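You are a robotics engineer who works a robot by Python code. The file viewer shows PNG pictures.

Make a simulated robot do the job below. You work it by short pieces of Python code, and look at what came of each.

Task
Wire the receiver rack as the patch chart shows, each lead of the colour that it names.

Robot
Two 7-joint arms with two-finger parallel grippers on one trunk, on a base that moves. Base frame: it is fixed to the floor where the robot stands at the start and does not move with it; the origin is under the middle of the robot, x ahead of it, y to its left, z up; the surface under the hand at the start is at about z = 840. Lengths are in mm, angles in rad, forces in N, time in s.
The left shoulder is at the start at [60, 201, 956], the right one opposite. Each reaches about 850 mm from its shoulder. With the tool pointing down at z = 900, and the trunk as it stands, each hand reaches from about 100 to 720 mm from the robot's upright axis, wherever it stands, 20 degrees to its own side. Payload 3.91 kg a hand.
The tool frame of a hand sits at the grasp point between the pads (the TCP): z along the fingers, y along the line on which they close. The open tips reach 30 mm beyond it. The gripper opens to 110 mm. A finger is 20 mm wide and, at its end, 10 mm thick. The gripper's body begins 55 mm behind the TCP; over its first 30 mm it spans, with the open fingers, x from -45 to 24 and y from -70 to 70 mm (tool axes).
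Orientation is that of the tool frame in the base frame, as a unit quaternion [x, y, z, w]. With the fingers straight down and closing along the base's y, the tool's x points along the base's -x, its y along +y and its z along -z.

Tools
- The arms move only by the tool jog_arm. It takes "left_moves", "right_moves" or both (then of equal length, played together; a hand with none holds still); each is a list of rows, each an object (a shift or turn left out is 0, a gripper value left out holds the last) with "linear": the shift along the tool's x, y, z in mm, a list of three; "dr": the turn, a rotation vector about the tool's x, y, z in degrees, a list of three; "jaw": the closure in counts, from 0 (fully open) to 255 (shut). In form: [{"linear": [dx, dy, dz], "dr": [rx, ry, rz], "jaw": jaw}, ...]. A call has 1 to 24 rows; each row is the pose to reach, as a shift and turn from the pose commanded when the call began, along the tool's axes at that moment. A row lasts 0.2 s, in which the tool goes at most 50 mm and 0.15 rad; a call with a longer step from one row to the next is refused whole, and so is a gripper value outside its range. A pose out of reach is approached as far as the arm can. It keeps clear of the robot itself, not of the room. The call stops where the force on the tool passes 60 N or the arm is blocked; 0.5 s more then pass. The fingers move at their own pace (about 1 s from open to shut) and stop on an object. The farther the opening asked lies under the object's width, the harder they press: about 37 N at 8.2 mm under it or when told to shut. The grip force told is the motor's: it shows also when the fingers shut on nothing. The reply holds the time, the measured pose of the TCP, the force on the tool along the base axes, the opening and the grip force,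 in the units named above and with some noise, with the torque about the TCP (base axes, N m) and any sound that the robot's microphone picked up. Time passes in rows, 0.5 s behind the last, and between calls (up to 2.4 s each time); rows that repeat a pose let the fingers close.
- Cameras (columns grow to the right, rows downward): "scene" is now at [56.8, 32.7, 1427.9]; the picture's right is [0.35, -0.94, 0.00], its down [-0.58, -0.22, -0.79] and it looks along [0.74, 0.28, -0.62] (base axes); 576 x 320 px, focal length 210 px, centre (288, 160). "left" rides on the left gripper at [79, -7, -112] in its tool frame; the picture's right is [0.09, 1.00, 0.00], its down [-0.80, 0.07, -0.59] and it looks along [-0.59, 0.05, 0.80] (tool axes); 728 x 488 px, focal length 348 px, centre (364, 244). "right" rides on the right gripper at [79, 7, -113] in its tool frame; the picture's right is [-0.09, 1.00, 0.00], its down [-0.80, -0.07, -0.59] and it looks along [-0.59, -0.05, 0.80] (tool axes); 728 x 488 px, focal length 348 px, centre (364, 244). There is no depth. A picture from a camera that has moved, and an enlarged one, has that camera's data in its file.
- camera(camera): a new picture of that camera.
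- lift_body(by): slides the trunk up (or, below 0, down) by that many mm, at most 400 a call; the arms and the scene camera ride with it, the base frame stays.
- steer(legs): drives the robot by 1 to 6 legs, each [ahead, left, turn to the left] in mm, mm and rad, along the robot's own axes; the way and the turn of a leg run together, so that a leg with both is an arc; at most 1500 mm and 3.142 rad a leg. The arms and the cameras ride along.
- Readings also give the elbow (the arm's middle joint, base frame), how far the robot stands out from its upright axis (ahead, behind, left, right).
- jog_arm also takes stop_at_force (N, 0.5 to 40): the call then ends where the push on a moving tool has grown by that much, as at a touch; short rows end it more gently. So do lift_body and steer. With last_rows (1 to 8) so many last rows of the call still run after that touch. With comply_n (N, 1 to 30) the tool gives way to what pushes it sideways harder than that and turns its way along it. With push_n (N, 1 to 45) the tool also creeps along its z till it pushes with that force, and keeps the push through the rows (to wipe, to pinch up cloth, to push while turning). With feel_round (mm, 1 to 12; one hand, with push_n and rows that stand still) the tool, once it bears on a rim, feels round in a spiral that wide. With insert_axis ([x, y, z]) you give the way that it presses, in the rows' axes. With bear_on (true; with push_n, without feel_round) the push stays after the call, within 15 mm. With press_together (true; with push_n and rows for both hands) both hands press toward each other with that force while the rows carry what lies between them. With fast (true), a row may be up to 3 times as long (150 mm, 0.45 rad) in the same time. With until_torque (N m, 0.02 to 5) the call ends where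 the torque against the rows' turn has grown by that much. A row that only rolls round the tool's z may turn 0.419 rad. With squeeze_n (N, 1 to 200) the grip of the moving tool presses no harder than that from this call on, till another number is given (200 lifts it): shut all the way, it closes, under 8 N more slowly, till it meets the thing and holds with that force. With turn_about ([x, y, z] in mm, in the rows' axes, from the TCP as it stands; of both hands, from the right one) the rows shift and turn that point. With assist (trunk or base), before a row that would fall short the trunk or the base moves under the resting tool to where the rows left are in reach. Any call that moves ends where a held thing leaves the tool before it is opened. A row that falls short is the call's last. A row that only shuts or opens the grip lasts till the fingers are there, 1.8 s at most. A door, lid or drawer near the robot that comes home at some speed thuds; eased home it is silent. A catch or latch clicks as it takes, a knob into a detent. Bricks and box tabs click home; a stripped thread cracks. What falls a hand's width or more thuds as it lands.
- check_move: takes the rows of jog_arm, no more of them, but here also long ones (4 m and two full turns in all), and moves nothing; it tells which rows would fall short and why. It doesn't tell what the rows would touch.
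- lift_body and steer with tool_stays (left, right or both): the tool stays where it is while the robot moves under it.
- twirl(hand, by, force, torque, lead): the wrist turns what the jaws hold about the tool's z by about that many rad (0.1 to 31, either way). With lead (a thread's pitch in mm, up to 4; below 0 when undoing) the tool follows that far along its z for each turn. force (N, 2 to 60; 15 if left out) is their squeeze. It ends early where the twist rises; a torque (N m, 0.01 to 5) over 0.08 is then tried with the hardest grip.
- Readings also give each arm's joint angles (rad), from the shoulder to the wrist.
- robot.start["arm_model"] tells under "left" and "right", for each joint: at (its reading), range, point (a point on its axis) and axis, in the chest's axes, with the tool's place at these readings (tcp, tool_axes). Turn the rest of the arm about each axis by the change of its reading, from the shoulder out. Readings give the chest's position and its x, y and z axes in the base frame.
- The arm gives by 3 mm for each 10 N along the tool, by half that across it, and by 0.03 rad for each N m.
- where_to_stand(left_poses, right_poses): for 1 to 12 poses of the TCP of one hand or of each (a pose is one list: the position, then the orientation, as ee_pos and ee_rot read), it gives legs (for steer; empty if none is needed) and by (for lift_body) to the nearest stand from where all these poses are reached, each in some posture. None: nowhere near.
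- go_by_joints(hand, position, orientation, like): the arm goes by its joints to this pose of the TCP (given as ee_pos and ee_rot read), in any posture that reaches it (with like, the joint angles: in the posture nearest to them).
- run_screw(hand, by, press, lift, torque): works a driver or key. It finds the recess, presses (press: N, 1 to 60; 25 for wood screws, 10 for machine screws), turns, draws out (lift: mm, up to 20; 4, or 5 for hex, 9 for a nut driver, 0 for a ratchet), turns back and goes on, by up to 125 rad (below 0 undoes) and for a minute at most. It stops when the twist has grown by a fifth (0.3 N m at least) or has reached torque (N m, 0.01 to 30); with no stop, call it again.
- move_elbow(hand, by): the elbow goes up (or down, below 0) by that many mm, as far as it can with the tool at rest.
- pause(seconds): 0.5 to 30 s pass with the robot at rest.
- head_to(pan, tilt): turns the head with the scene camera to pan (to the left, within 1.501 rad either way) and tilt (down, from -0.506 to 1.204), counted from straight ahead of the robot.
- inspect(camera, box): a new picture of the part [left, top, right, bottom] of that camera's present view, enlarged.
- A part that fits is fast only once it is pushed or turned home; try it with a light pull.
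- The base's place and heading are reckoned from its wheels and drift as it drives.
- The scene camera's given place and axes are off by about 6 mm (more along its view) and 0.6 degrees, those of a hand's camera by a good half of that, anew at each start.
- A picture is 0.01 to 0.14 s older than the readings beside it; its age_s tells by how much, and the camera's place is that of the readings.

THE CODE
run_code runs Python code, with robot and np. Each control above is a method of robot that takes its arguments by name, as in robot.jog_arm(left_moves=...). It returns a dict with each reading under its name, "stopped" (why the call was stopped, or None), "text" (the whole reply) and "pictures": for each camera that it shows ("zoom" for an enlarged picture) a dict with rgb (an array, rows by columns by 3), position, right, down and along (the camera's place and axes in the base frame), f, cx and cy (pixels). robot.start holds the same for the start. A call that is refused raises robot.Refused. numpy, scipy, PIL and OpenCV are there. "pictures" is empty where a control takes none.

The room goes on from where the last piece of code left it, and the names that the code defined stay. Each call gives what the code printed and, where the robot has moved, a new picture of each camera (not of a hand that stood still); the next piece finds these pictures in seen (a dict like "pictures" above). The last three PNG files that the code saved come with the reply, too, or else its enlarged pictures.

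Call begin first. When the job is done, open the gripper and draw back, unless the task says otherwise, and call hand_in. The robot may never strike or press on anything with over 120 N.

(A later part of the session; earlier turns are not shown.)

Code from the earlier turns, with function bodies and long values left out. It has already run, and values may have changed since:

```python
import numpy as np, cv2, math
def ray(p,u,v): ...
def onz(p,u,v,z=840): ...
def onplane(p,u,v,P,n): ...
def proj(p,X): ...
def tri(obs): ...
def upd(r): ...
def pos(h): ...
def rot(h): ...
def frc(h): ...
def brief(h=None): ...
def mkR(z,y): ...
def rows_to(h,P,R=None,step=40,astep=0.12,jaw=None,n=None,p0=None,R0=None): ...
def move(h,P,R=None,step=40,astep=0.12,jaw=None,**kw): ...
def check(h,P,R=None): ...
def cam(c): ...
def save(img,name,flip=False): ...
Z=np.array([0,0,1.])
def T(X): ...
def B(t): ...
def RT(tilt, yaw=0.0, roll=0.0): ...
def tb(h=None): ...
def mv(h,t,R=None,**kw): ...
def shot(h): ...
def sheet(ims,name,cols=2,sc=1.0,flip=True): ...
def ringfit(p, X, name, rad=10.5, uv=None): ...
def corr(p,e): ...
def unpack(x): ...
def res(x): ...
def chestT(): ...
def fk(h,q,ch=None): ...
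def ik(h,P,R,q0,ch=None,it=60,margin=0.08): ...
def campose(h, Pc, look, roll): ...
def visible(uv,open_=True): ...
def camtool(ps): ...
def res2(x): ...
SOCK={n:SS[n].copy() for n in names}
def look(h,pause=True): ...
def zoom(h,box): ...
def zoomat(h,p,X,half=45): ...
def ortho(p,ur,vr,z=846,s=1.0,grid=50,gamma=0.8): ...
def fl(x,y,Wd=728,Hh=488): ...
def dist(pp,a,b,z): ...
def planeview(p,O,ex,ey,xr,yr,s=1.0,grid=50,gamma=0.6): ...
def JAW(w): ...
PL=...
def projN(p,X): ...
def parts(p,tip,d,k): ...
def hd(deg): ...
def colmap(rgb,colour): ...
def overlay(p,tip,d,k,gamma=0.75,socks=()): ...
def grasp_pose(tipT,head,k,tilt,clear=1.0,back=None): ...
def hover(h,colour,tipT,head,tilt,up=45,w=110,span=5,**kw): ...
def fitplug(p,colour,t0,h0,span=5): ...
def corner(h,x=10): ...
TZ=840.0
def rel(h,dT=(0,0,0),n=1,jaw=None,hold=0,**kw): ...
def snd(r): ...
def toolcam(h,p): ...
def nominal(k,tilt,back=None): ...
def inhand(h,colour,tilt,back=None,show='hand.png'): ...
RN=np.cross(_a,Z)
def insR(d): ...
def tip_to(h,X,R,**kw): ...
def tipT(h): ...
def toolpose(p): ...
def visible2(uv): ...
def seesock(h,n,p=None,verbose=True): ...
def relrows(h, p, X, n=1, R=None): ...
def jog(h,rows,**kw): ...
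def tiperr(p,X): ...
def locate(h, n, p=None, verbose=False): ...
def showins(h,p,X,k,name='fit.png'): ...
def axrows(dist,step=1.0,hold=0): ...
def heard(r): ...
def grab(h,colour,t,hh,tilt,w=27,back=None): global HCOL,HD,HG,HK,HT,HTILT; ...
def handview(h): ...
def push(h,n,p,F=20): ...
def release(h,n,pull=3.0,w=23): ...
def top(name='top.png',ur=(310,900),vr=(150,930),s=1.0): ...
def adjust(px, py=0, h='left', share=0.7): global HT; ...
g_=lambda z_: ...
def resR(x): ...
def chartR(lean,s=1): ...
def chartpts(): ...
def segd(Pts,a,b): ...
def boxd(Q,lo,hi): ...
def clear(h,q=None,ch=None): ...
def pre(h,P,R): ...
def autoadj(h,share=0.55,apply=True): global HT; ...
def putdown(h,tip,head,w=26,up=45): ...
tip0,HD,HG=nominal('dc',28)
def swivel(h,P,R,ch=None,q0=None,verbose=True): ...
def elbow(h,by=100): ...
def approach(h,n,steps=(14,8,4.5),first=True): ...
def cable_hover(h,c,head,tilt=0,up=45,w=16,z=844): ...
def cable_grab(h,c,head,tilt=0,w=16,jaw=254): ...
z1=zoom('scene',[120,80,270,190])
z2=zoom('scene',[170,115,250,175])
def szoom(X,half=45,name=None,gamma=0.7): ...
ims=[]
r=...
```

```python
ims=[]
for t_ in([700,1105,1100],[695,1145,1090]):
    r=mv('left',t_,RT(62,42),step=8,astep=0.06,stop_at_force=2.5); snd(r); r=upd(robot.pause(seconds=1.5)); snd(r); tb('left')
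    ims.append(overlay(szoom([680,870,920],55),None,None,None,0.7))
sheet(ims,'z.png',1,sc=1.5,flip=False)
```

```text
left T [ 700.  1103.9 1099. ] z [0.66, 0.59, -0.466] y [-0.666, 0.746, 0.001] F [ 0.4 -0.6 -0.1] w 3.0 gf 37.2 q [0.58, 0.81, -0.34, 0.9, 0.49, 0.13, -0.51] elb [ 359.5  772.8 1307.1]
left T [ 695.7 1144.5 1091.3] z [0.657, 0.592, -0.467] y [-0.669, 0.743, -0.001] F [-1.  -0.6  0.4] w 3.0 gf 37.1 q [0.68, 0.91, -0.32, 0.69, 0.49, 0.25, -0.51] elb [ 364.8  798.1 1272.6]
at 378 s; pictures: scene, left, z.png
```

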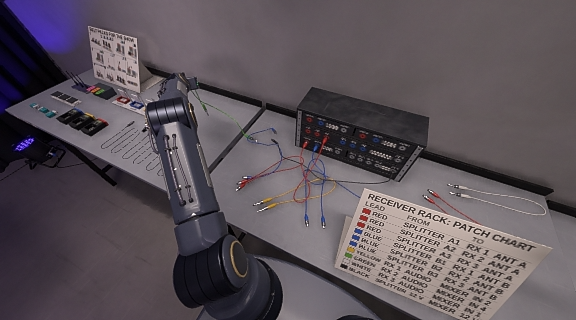

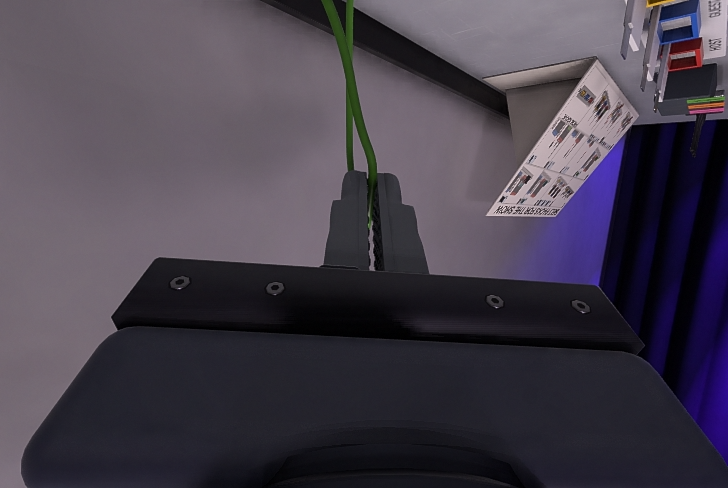

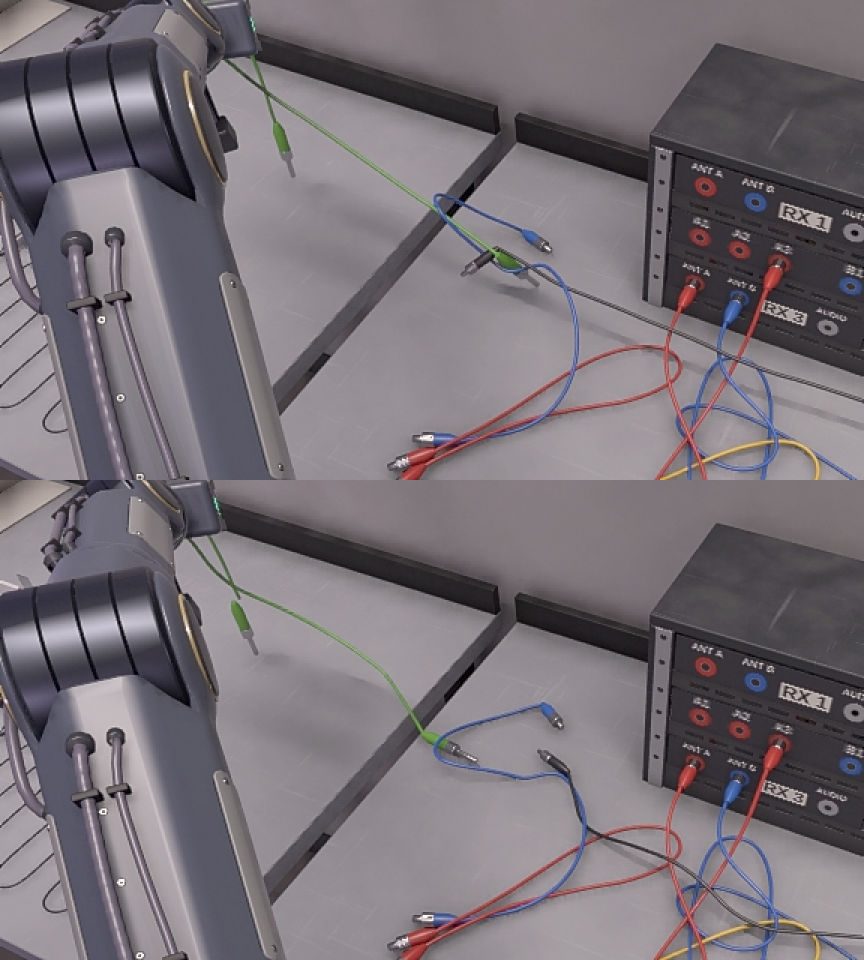

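```python
r=mv('left',[740,1040,1120],RT(62,35),step=12,astep=0.06,stop_at_force=2.5); snd(r)
r=mv('left',[810,900,1110],RT(62,15),step=12,astep=0.06,stop_at_force=2.5); snd(r); r=upd(robot.pause(seconds=2)); tb('left')
zs=szoom([750,850,930],50,'z.png')
P,R=campose('right',B([560,60,1300]),B([830,880,950]),0); print(T(P)); pre('right',P,R)
```

```text
left T [ 809.4  898.5 1111.4] z [0.852, 0.227, -0.471] y [-0.257, 0.966, -0.001] F [-0.  -0.3 -0.6] w 3.0 gf 37.3 q [0.48, 0.76, 0.03, 1.06, 0.33, 0.13, -0.73] elb [ 362.3  753.9 1327.2]
[ 602.7  190.4 1291.6]
pre True [0.09, 0.24, 0.05, 1.38, 0.53, 1.29, -1.52] {'upper': 254, 'fore': 271, 'wrist': 237, 'hand': 171}
at 395 s; pictures: scene, left, z.png
```

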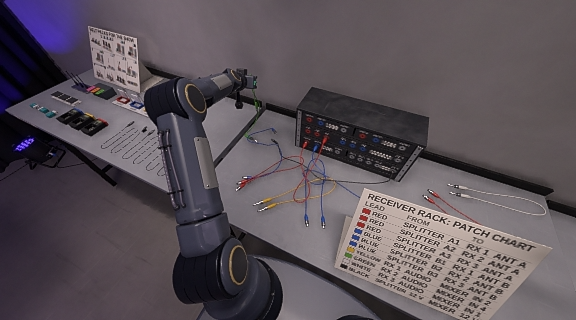

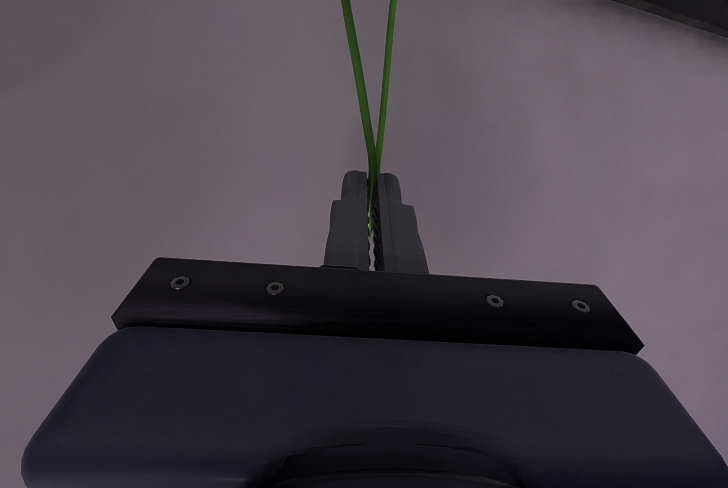

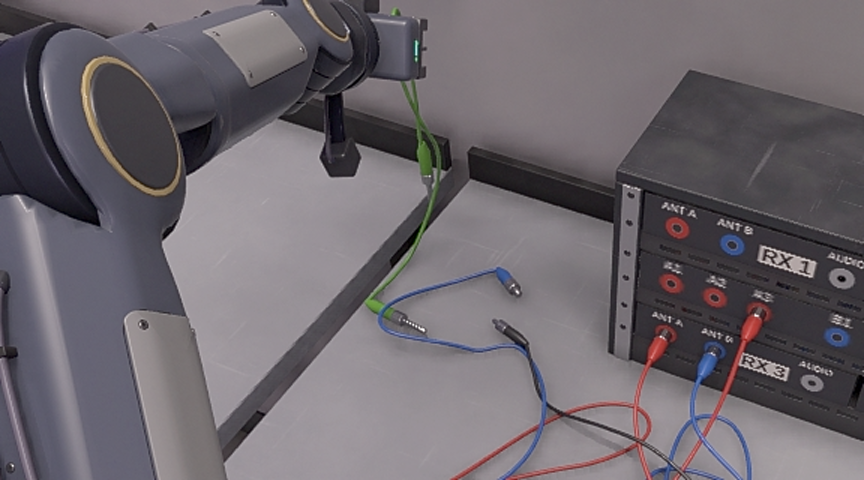

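```python
tipA=onplane(zs,430/1.5,195/1.5,pos('left'),rot('left').apply([0,1,0])); print(T(tipA))
off=T(tipA)-T(pos('left'))
r=mv('left',np.array([850,830,tipA[2]])-off,RT(62,15),step=10,stop_at_force=2.5); r=upd(robot.pause(seconds=1.5))
i1=overlay(szoom([780,830,930],42),None,None,None,0.7)
r=mv('left',np.array([850,830,838])-off,RT(62,15),step=8,stop_at_force=2.5); r=upd(robot.pause(seconds=1)); tb('left')
i2=overlay(szoom([780,830,900],42),None,None,None,0.7)
sheet([i1,i2],'z.png',1,sc=1.5,flip=False)
```

```text
[830.  903.7 907.3]
left T [ 829.5  824.3 1042.7] z [0.851, 0.227, -0.473] y [-0.258, 0.966, -0.001] F [-0.4  1.5 -0.3] w 3.0 gf 36.8 q [0.37, 0.86, -0.01, 1.19, 0.28, -0.11, -0.62] elb [ 394.2  728.6 1307.1]
at 406 s; pictures: scene, left, z.png
```

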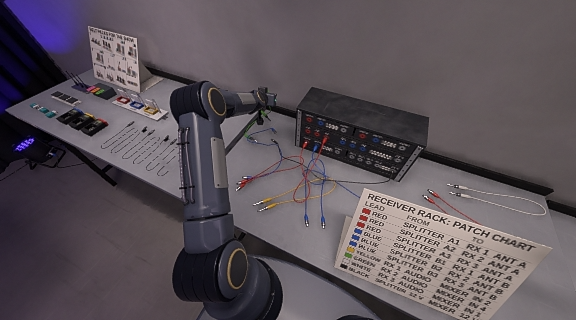

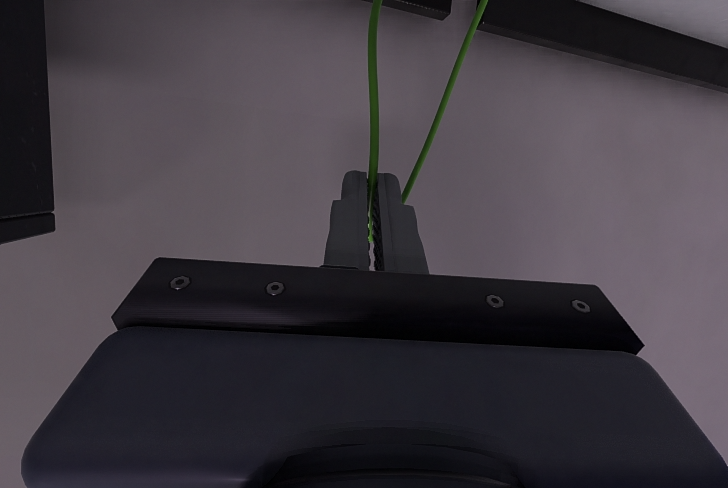

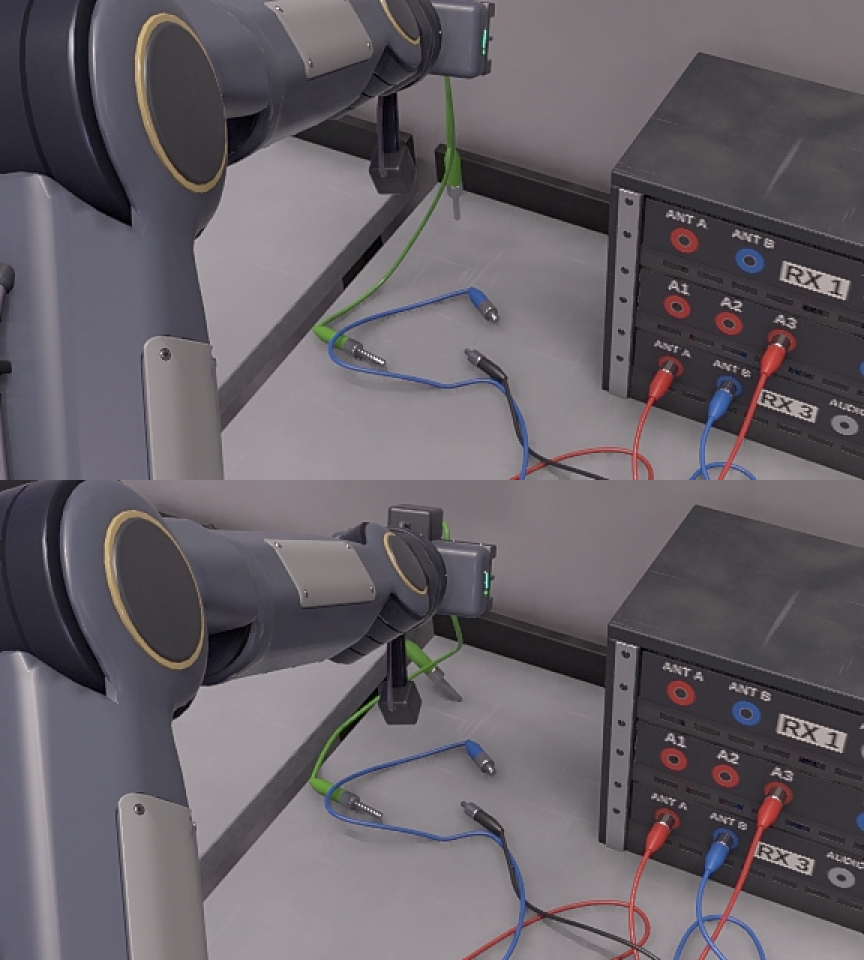

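```python
r=mv('left',[750,850,1000],RT(45,15),step=10,astep=0.06,stop_at_force=2.5)
r=mv('left',[740,880,900],RT(35,15),step=10,astep=0.06,stop_at_force=2.5); tb('left')
r=rel('left',jaw=JAW(40),hold=2); snd(r)
r=rel('left',(-30,0,70),n=5); snd(r)
r=mv('left',[610,800,1080],RT(10),jaw=0); p=look('left')
save(ortho(p,(560,940),(600,1020),z=846,s=0.6),'o1.png')
```

```text
left T [740.  879.2 900.6] z [0.552, 0.154, -0.82] y [-0.262, 0.965, 0.005] F [-0.2  0.2 -0.1] w 3.0 gf 36.7 q [0.43, 0.98, -0.23, 1.12, 0.28, 0.29, -0.57] elb [ 410.7  742.2 1269.4]
at 421 s; pictures: scene, left, o1.png
```

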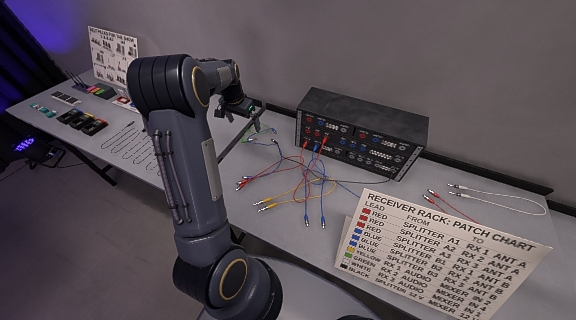

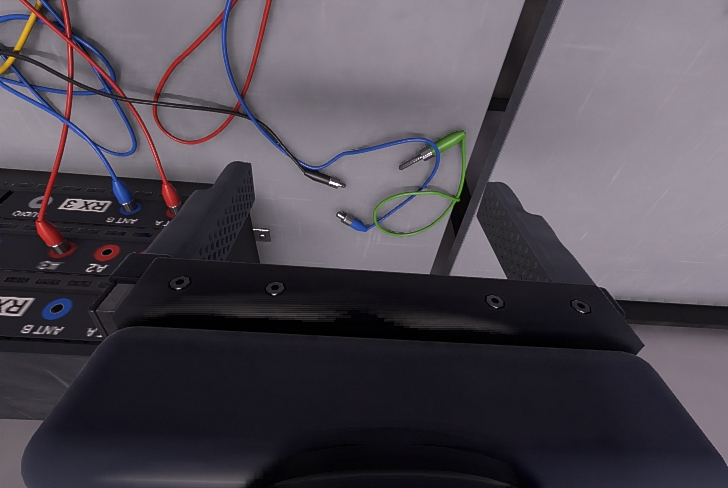

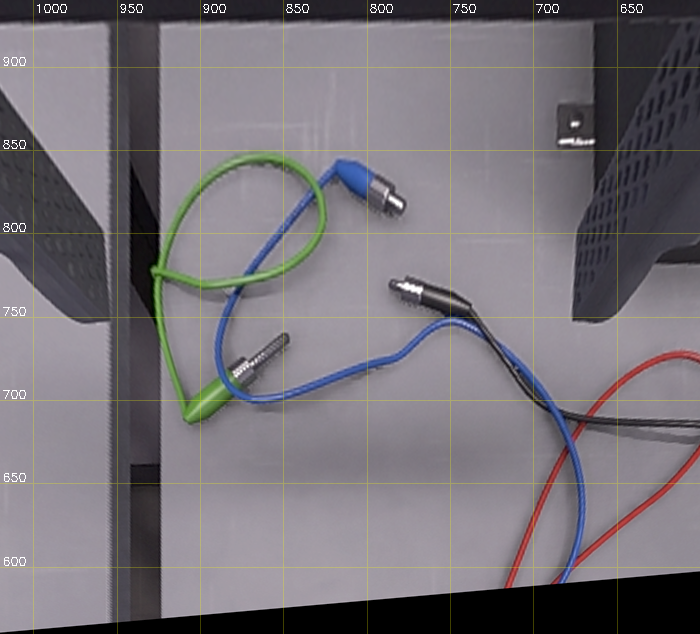

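```python
R=RT(35,70); pre('left',B([768,897,TZ])-R.apply([10,0,30]),R)
r=mv('left',[680,830,1000],RT(30,50))
p=cable_hover('left',(768,897),70,tilt=35,up=55,w=20)
```

```text
pre True [0.1, 1.45, -1.1, 0.68, 0.31, 0.71, 0.92] {'upper': 220, 'fore': 240, 'wrist': 466, 'hand': 480}
left T [762.1 890.  927.5] z [0.195, 0.544, -0.816] y [-0.94, 0.341, 0.003] F [-0.6  0.3  0.2] w 19.6 gf 0.1 q [0.04, 1.32, -1.04, 0.76, 0.21, 0.74, 0.91] elb [ 483.4  613.3 1207.6]
at 428 s; pictures: scene, left, o1.png
```

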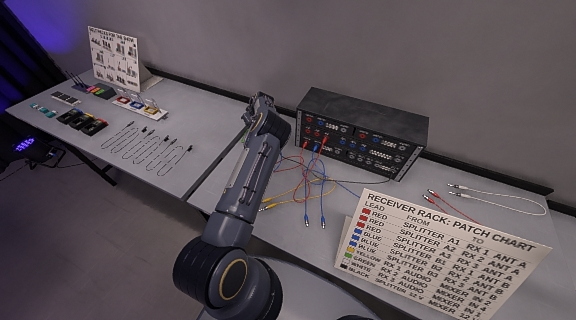

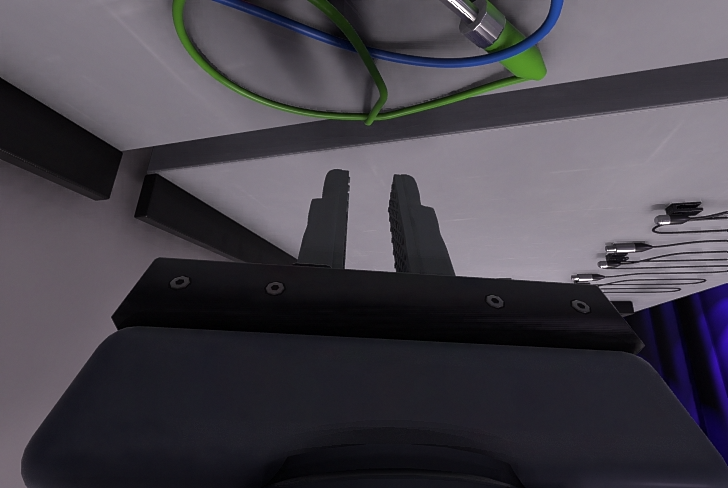

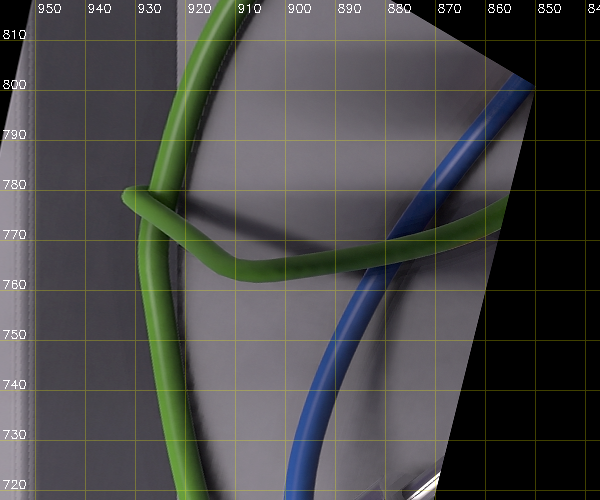

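```python
cable_grab('left',(767,896),72,tilt=35,w=20)
i0=look('left')
r=rel('left',(5,22,40),n=5,stop_at_force=2.5); tb('left'); i1=look('left')
r=rel('left',(0,0,110),n=12,stop_at_force=2.5); tb('left'); snd(r); i2=look('left')
sheet([i0['rgb'][:300],i1['rgb'][:300]],'z.png',2)
```

```text
stopped: stopped in row 9 (left hand): the force on the tool changed by as much as was asked; the commanded pose now lies on the row's line, as far along as the tool got
touch [768.7 895.1 840.3]
width 3.3 37.3
left T [769.3 909.8 910.7] z [0.175, 0.54, -0.823] y [-0.951, 0.309, -0.0] F [ 0.4 -0.2  0.1] w 3.3 gf 37.1 q [0.14, 1.37, -1.02, 0.6, 0.21, 0.81, 0.94] elb [ 484.1  633.  1182.3]
left T [ 769.4  909.6 1021. ] z [0.175, 0.54, -0.823] y [-0.951, 0.309, -0.0] F [-0.7  0.9 -0.4] w 3.3 gf 36.3 q [0.08, 1.2, -1.02, 0.6, 0.17, 0.96, 0.87] elb [ 470.3  633.5 1242.9]
at 443 s; pictures: scene, left, z.png
```

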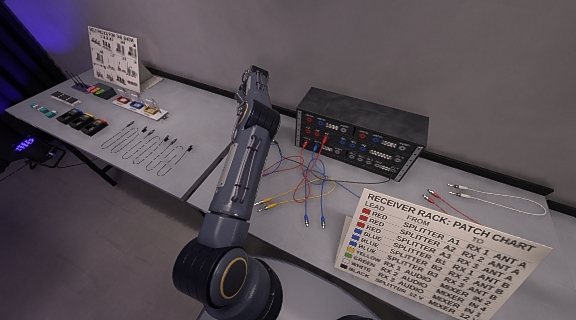

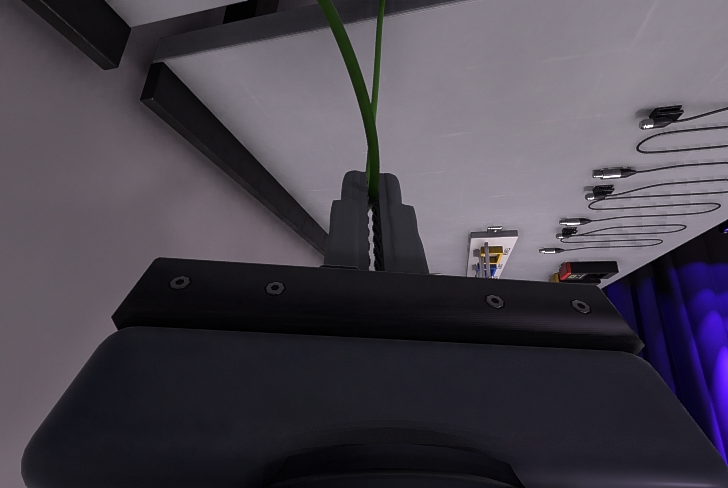

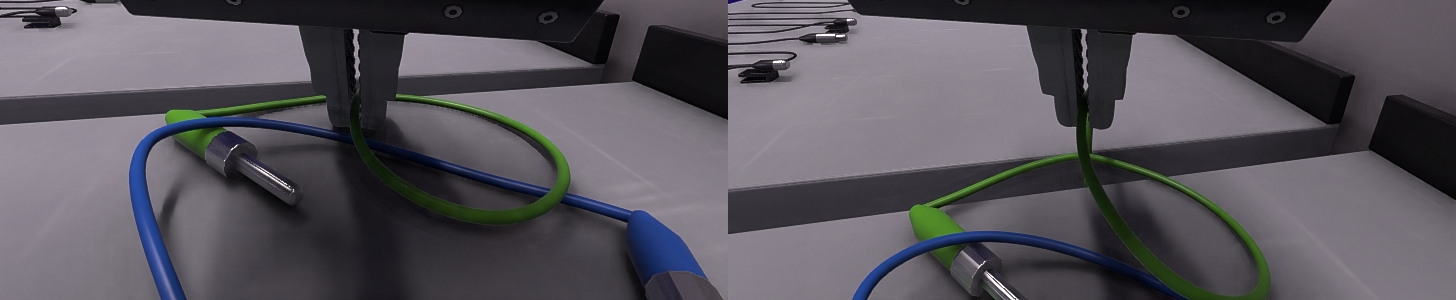

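```python
P,R=campose('right',B([540,60,1320]),B([740,880,930]),0); pre('right',P,R)
r=move('right',P,R); tb('right')
def rzoom(X,half=60,gamma=0.55):
    p=look('right',False); z_=zoomat('right',p,B(X),half); return z_
ims=[overlay(rzoom([760,900,920]),None,None,None,0.55)]
r=mv('left',[765,915,1120],RT(45,65),step=10,stop_at_force=2.5); tb('left'); snd(r)
zr=rzoom([760,900,940]); ims.append(overlay(zr,None,None,None,0.55)); sheet(ims,'z.png',2)
```

```text
pre True [0.07, 0.19, 0.05, 1.39, 0.48, 1.39, -1.51] {'upper': 253, 'fore': 290, 'wrist': 251, 'hand': 173}
right T [ 572.6  193.5 1305.7] z [0.18, 0.728, -0.662] y [-0.981, 0.181, -0.067] F [-0.8 -0.6  0.3] w 110.0 gf 0.0 q [0.12, 0.18, 0.12, 1.4, 0.47, 1.38, -1.5] elb [ 219.5   40.8 1443.8]
left T [ 763.2  912.8 1119.8] z [0.3, 0.644, -0.704] y [-0.906, 0.423, 0.001] F [ 0.2 -0.3  0.5] w 3.3 gf 37.4 q [-0.08, 1.03, -1.1, 0.8, 0.06, 0.8, 0.77] elb [ 446.6  601.6 1304.7]
at 451 s; pictures: scene, right, left, z.png
```

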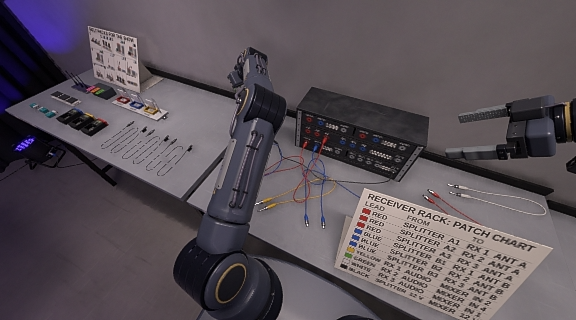

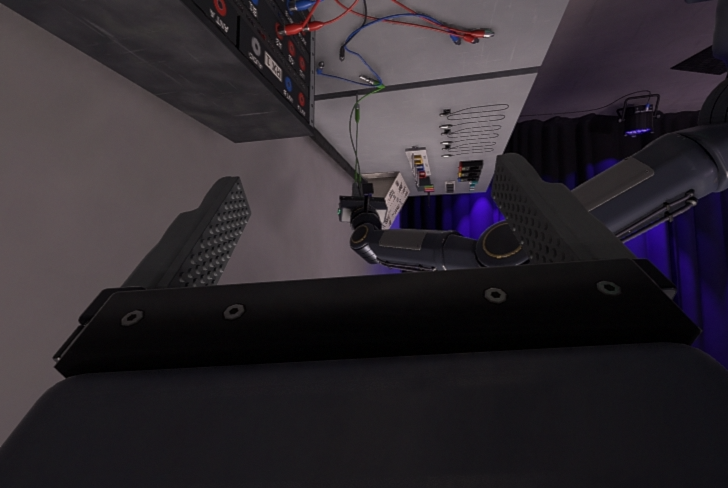

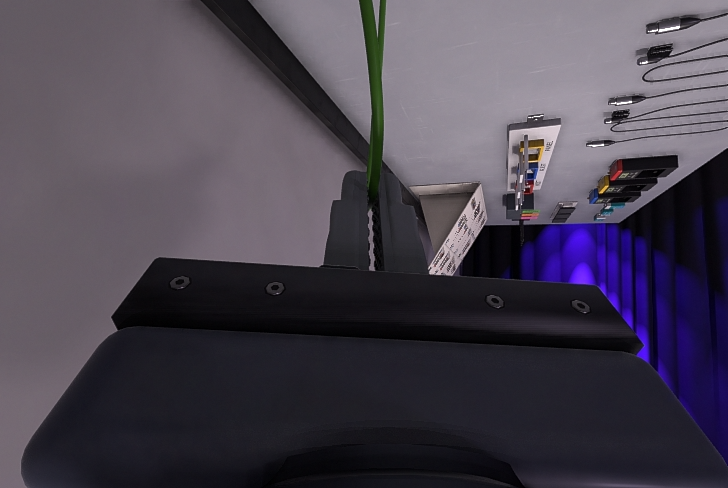

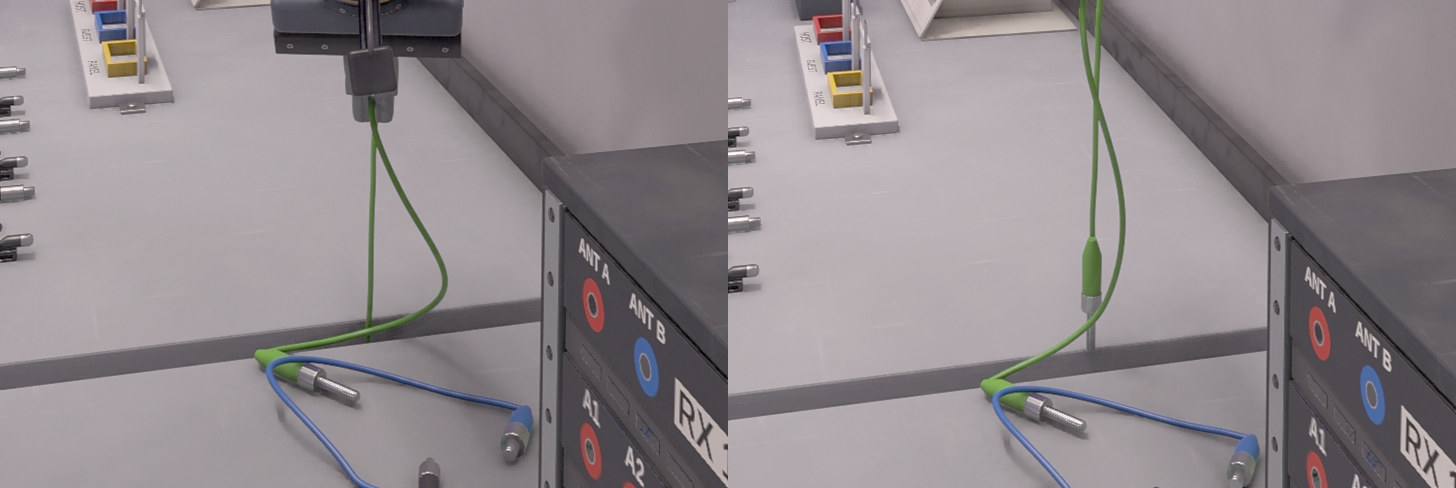

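```python
r=mv('left',[750,900,1165],RT(45,45),step=10,stop_at_force=2.5)
r=mv('left',[640,790,1165],RT(45,-10),step=12,astep=0.06,stop_at_force=2.5); r=upd(robot.pause(seconds=2)); tb('left')
ims=[overlay(rzoom([640,800,900],50),None,None,None,0.55)]
r=mv('left',[625,790,1112],RT(45,-10),step=8,stop_at_force=2.5)
r=mv('left',[540,810,1060],RT(40,-12),step=8,stop_at_force=2.5)
ims.append(overlay(rzoom([600,800,900],50),None,None,None,0.55)); sheet(ims,'z.png',2)
```

```text
left T [ 638.7  789.7 1165.9] z [0.701, -0.133, -0.7] y [0.182, 0.983, -0.004] F [ 0.6 -0.2 -1.1] w 3.0 gf 36.9 q [0.38, 0.23, -0.12, 1.59, 0.46, 0.6, -1.1] elb [ 229.7  705.5 1435.6]
at 471 s; pictures: scene, left, z.png
```

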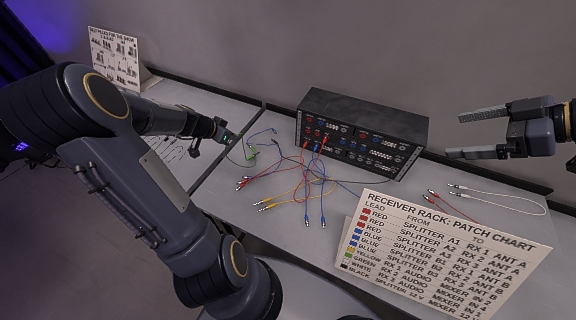

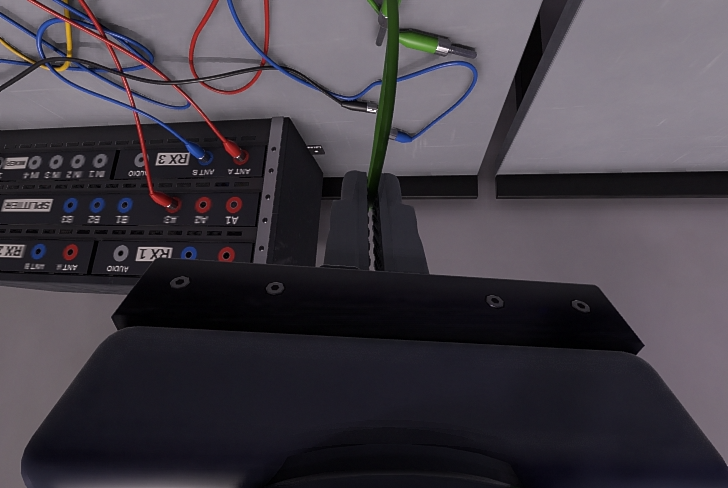

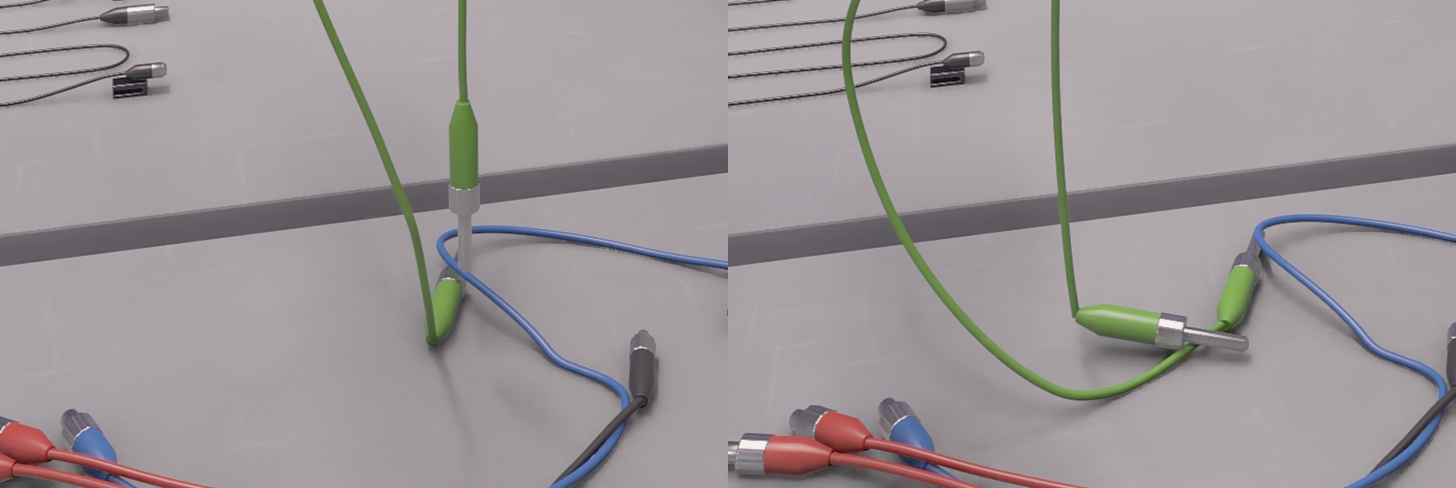

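```python
r=mv('left',[430,850,980],RT(25,-15),step=8,astep=0.06,stop_at_force=2.5)
r=mv('left',[385,865,895],RT(15,-15),step=8,astep=0.06,stop_at_force=2.5); tb('left')
p=look('left'); save(p,'z.png',True)
```

```text
left T [386.2 865.3 895.5] z [0.257, -0.069, -0.964] y [0.257, 0.966, -0.0] F [-0.3 -0.2 -0.1] w 3.0 gf 36.8 q [0.88, 0.46, -0.21, 1.97, 0.5, 0.39, -1.79] elb [ 250.8  780.2 1375. ]
at 482 s; pictures: scene, left, z.png
```

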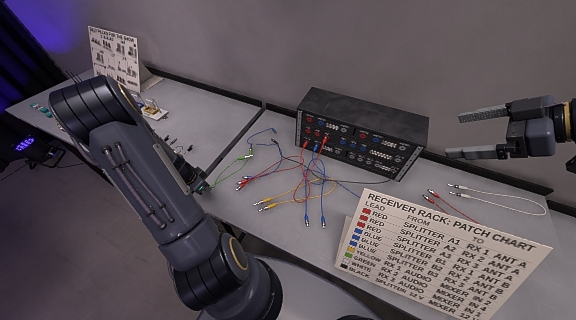

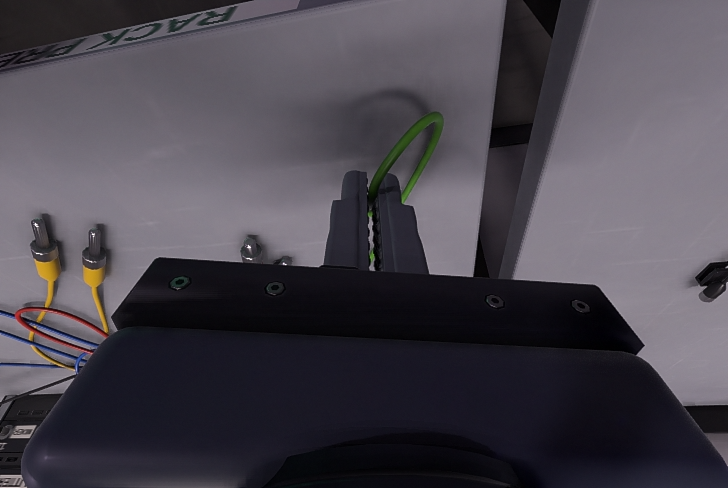

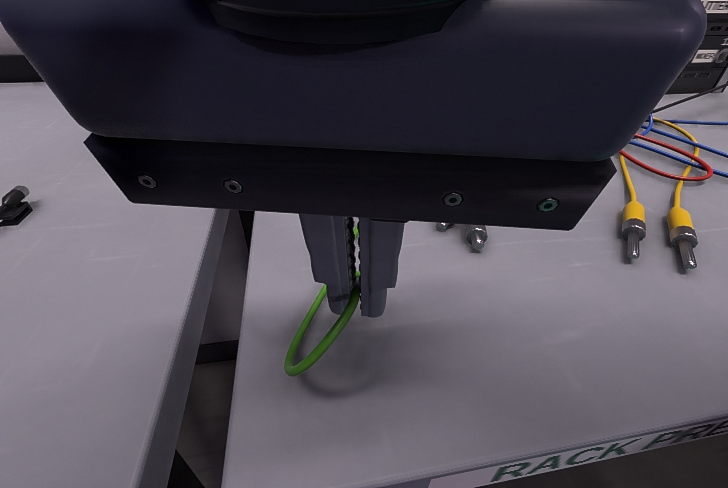

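```python
r=rel('left',(0,0,-15),n=3,stop_at_force=2.5); r=rel('left',jaw=JAW(16),hold=2); snd(r)
r=rel('left',(0,0,60),n=5); snd(r)
r=mv('left',[430,760,1150],RT(0),jaw=0); pa=look('left')
r=mv('left',[560,740,1150],RT(5)); pb=look('left')
save(ortho(pa,(320,680),(520,960),z=846,s=0.6),'o1.png'); save(ortho(pb,(500,880),(480,960),z=846,s=0.6),'o2.png')
```

```text
at 491 s; pictures: scene, left, o1.png, o2.png
```

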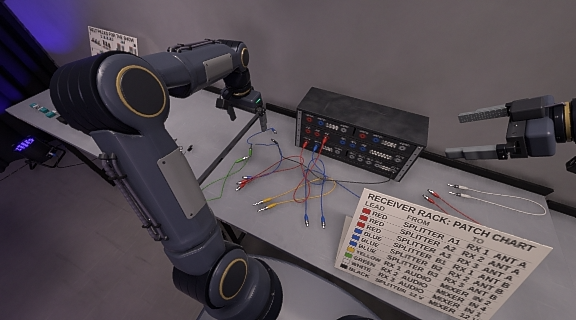

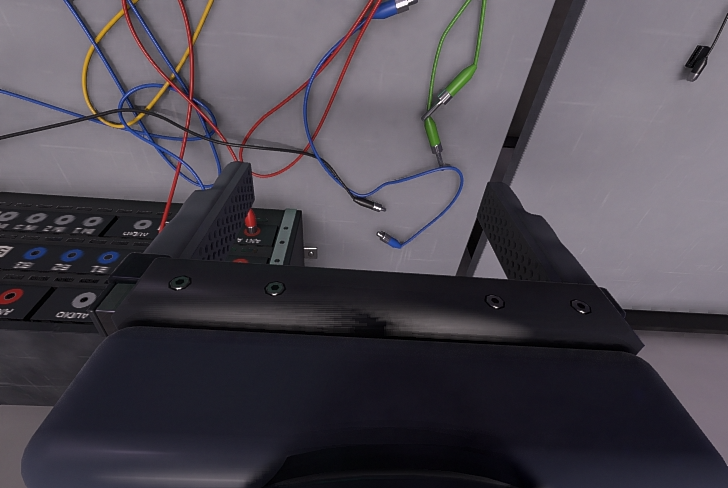

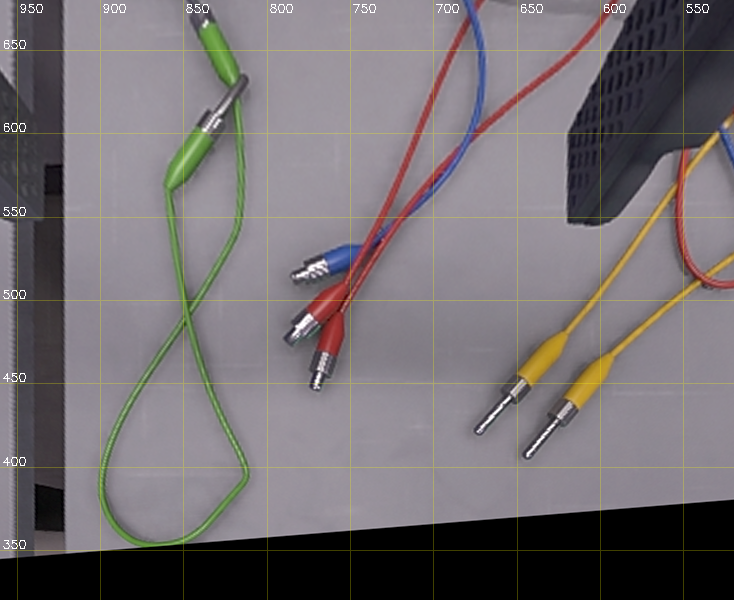

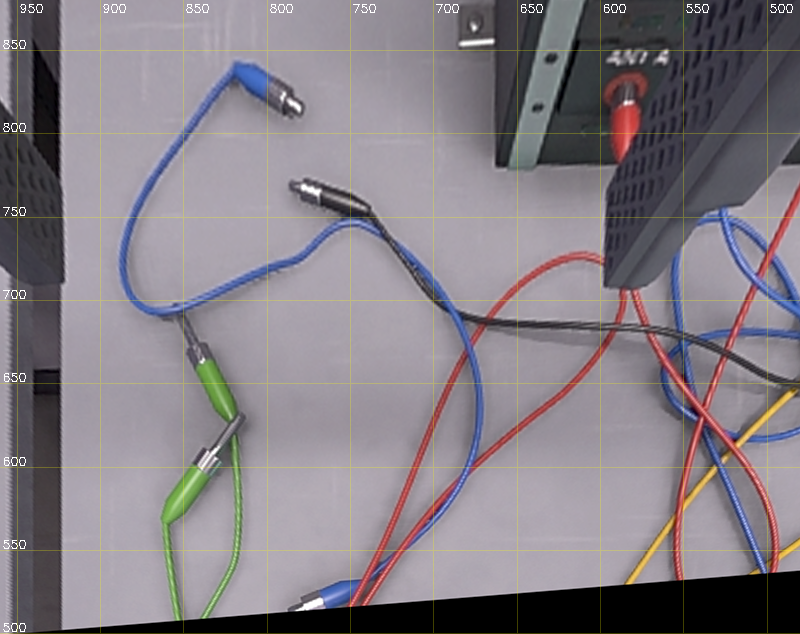

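```python
r=upd(robot.head_to(pan=0.1,tilt=0.9))
r=mv('left',[560,500,1110],RT(0)); print(clear('left')); p=look('left')
zz=zoomat('left',p,B([630,495,846]),95)
save(ortho(zz,(480,780),(360,640),z=846,s=0.3),'o1.png')
```

```text
{'upper': 326, 'fore': 229, 'wrist': 185, 'hand': 127}
at 495 s; pictures: scene, left, o1.png
```

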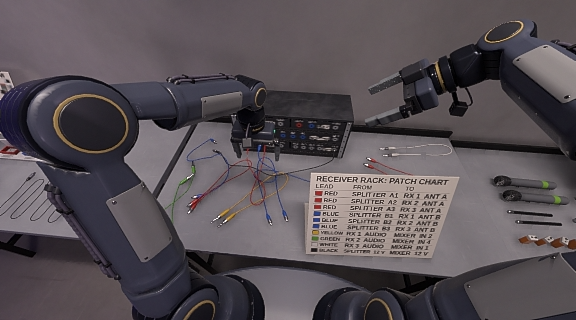

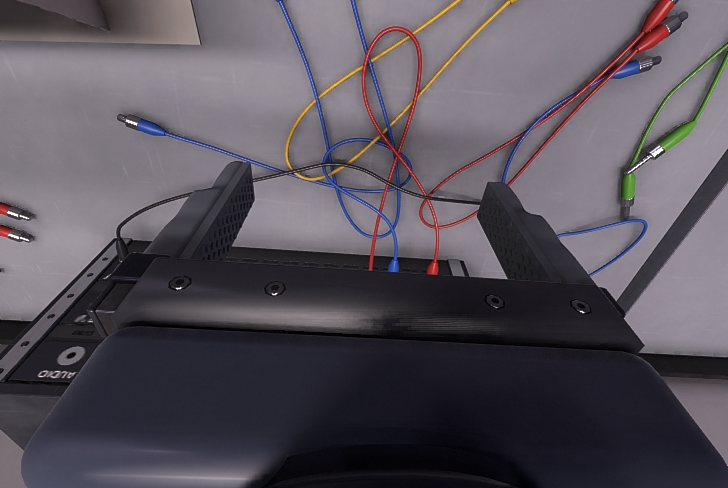

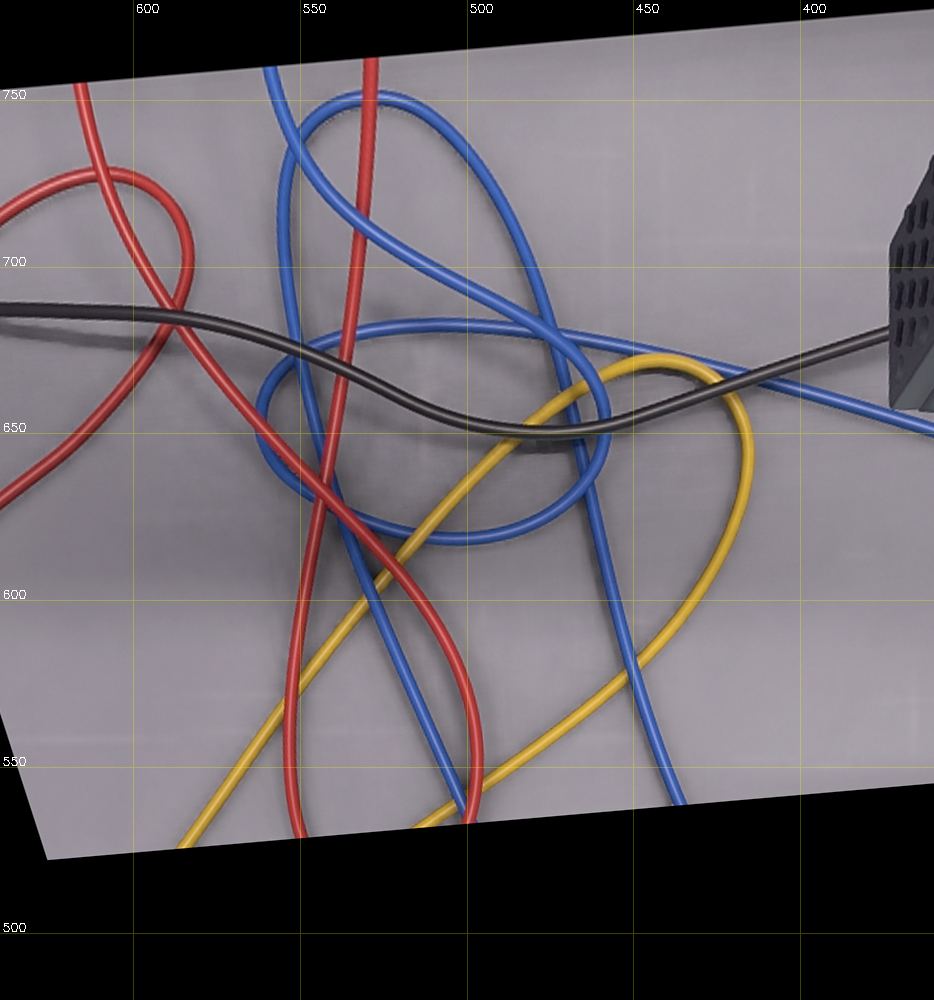

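```python
P,R=grasp_pose([405,644,847],137,'jack',28); pre('left',P,R)
r=mv('left',[480,600,1080],RT(10,70))
r=mv('left',[470,600,1000],RT(20,130),jaw=JAW(45)); tb('left')
t,hh=hover('left','yellow',[405,644,847],137,28,up=60,w=45)
p=look('left',False); zz=zoomat('left',p,B([430,620,847]),75); save(ortho(zz,(390,490),(570,690),z=847,s=0.2,grid=10),'o1.png')
```

```text
pre True [-0.52, 1.05, -0.66, 1.92, -0.12, 0.72, 2.58] {'upper': 228, 'fore': 147, 'wrist': 170, 'hand': 176}
left T [ 470.1  600.2 1000.2] z [-0.223, 0.261, -0.939] y [-0.77, -0.638, 0.005] F [ 0.3 -0.7 -0.2] w 44.7 gf 0.0 q [-0.58, 0.59, -0.6, 1.97, -0.34, 0.96, 2.56] elb [ 312.3  567.1 1435.9]
plug [406.2 646.4 847. ] 139.4
left T [448.6 599.6 931.1] z [-0.341, 0.319, -0.884] y [-0.681, -0.732, -0.002] F [ 0.7  0.6 -0.6] w 44.7 gf 0.1 q [-0.53, 0.84, -0.6, 1.96, -0.28, 0.88, 2.69] elb [ 377.6  524.3 1390.1]
at 501 s; pictures: scene, left, fit.png, o1.png
```

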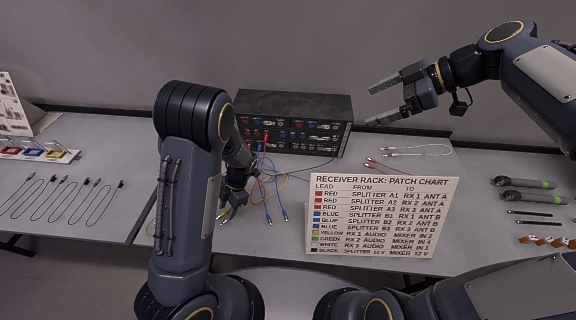

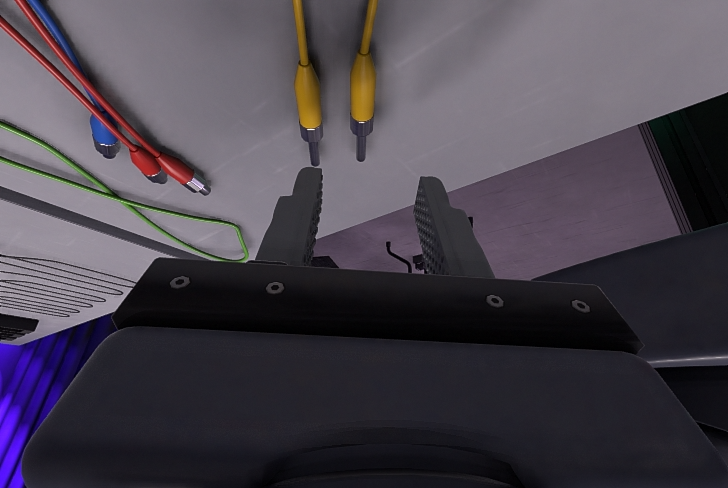

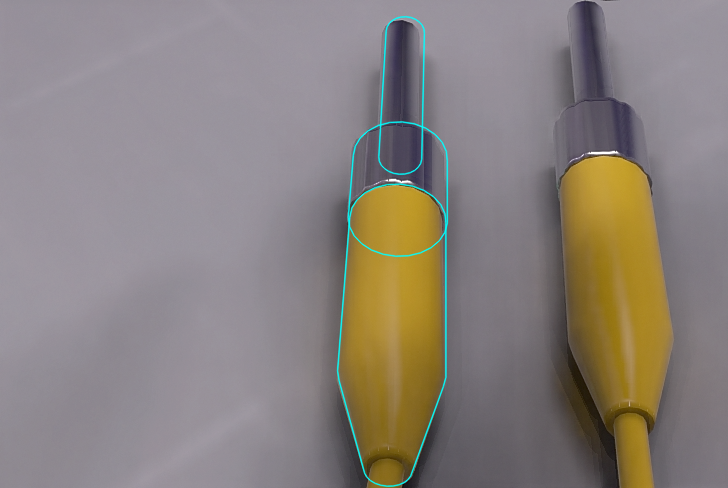

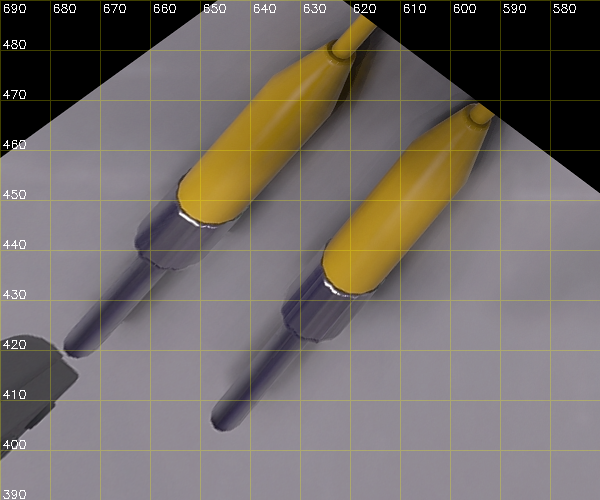

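```python
PL['jack'].update(pin=29.5,back=26,rb=6.7)
ok=grab('left','yellow',t,hh,28); print(ok)
if ok:
    autoadj('left'); i1=handview('left')
    r=mv('left',[470,560,950],RT(28,60),step=20,astep=0.1); snd(r)
    r=mv('left',[570,450,970],RT(28,5),step=15,astep=0.08,stop_at_force=3); snd(r); tb('left'); print(clear('left'))
    r=tip_to('left',SOCK['IN2']-RN*35+Z*45,insR(HD),step=15,stop_at_force=3); print(clear('left')); tb('left')
    sheet([i1,handview('left')],'hand.png',2)
```

```text
stopped: stopped in row 4 (left hand): the force on the tool changed by as much as was asked; the commanded pose now lies on the row's line, as far along as the tool got
EARLY TOUCH [447.8 610.1 850.3]
False
at 504 s; pictures: scene, left
```

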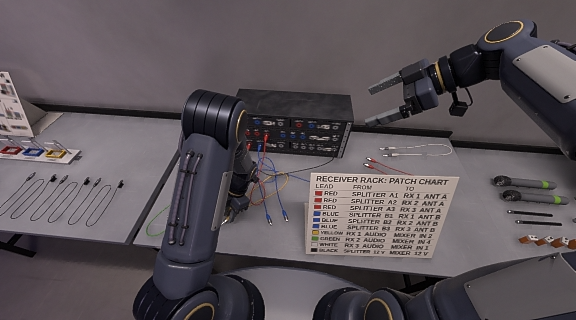

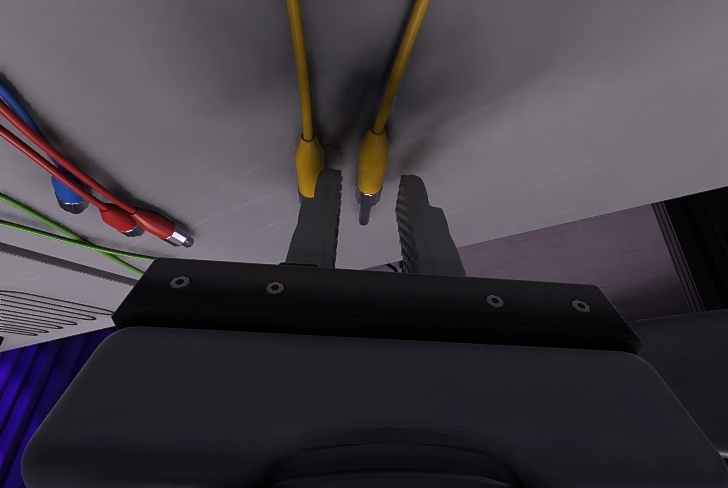

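```python
r=rel('left',(0,0,25),n=3,jaw=JAW(22)); p=look('left')
zz=zoomat('left',p,B(t)-hd(hh)*45,60); t,hh=fitplug(zz,'yellow',t,hh,3); print(t,hh)
ok=grab('left','yellow',t+T(hd(hh+90))*1.8,hh,28,w=22); print(ok)
if ok:
    autoadj('left'); i1=handview('left')
    r=mv('left',[470,560,950],RT(28,60),step=20,astep=0.1); snd(r)
    r=mv('left',[570,450,970],RT(28,5),step=15,astep=0.08,stop_at_force=3); snd(r); tb('left'); print(clear('left'))
    r=tip_to('left',SOCK['IN2']-RN*35+Z*45,insR(HD),step=15,stop_at_force=3); print(clear('left')); tb('left')
    sheet([i1,handview('left')],'hand.png',2)
```

```text
[404.6 646.3 847. ] 140.05277535934556
stopped: stopped in row 6 (left hand): the force on the tool changed by as much as was asked; the commanded pose now lies on the row's line, as far along as the tool got
touch at [445.7 609.6 839.9] aim [446.  609.3 840. ]
width 12.2
width 12.2 F [-0.5 -0.  -0.9]
True
auto shift -0.85 contrast 1.0 0.0
left T [571.2 451.1 969.5] z [0.467, 0.038, -0.883] y [-0.093, 0.996, -0.007] F [-0.  -0.3 -0.4] w 12.2 gf 36.9 q [-0.74, 0.74, -0.45, 2.05, -1.22, 0.24, 1.62] elb [ 326.   506.  1420.9]
{'upper': 304, 'fore': 77, 'wrist': 73, 'hand': 54}
{'upper': 246, 'fore': 62, 'wrist': 68, 'hand': 58}
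left T [689.  356.  966.7] z [0.469, 0.002, -0.883] y [-0.002, 1.0, 0.002] F [-0.6  0.2 -0.2] w 12.2 gf 37.3 q [-0.48, 0.99, -0.06, 1.48, -0.97, 0.56, 1.17] elb [ 408.2  508.5 1352.9]
at 529 s; pictures: scene, left, hand.png
```

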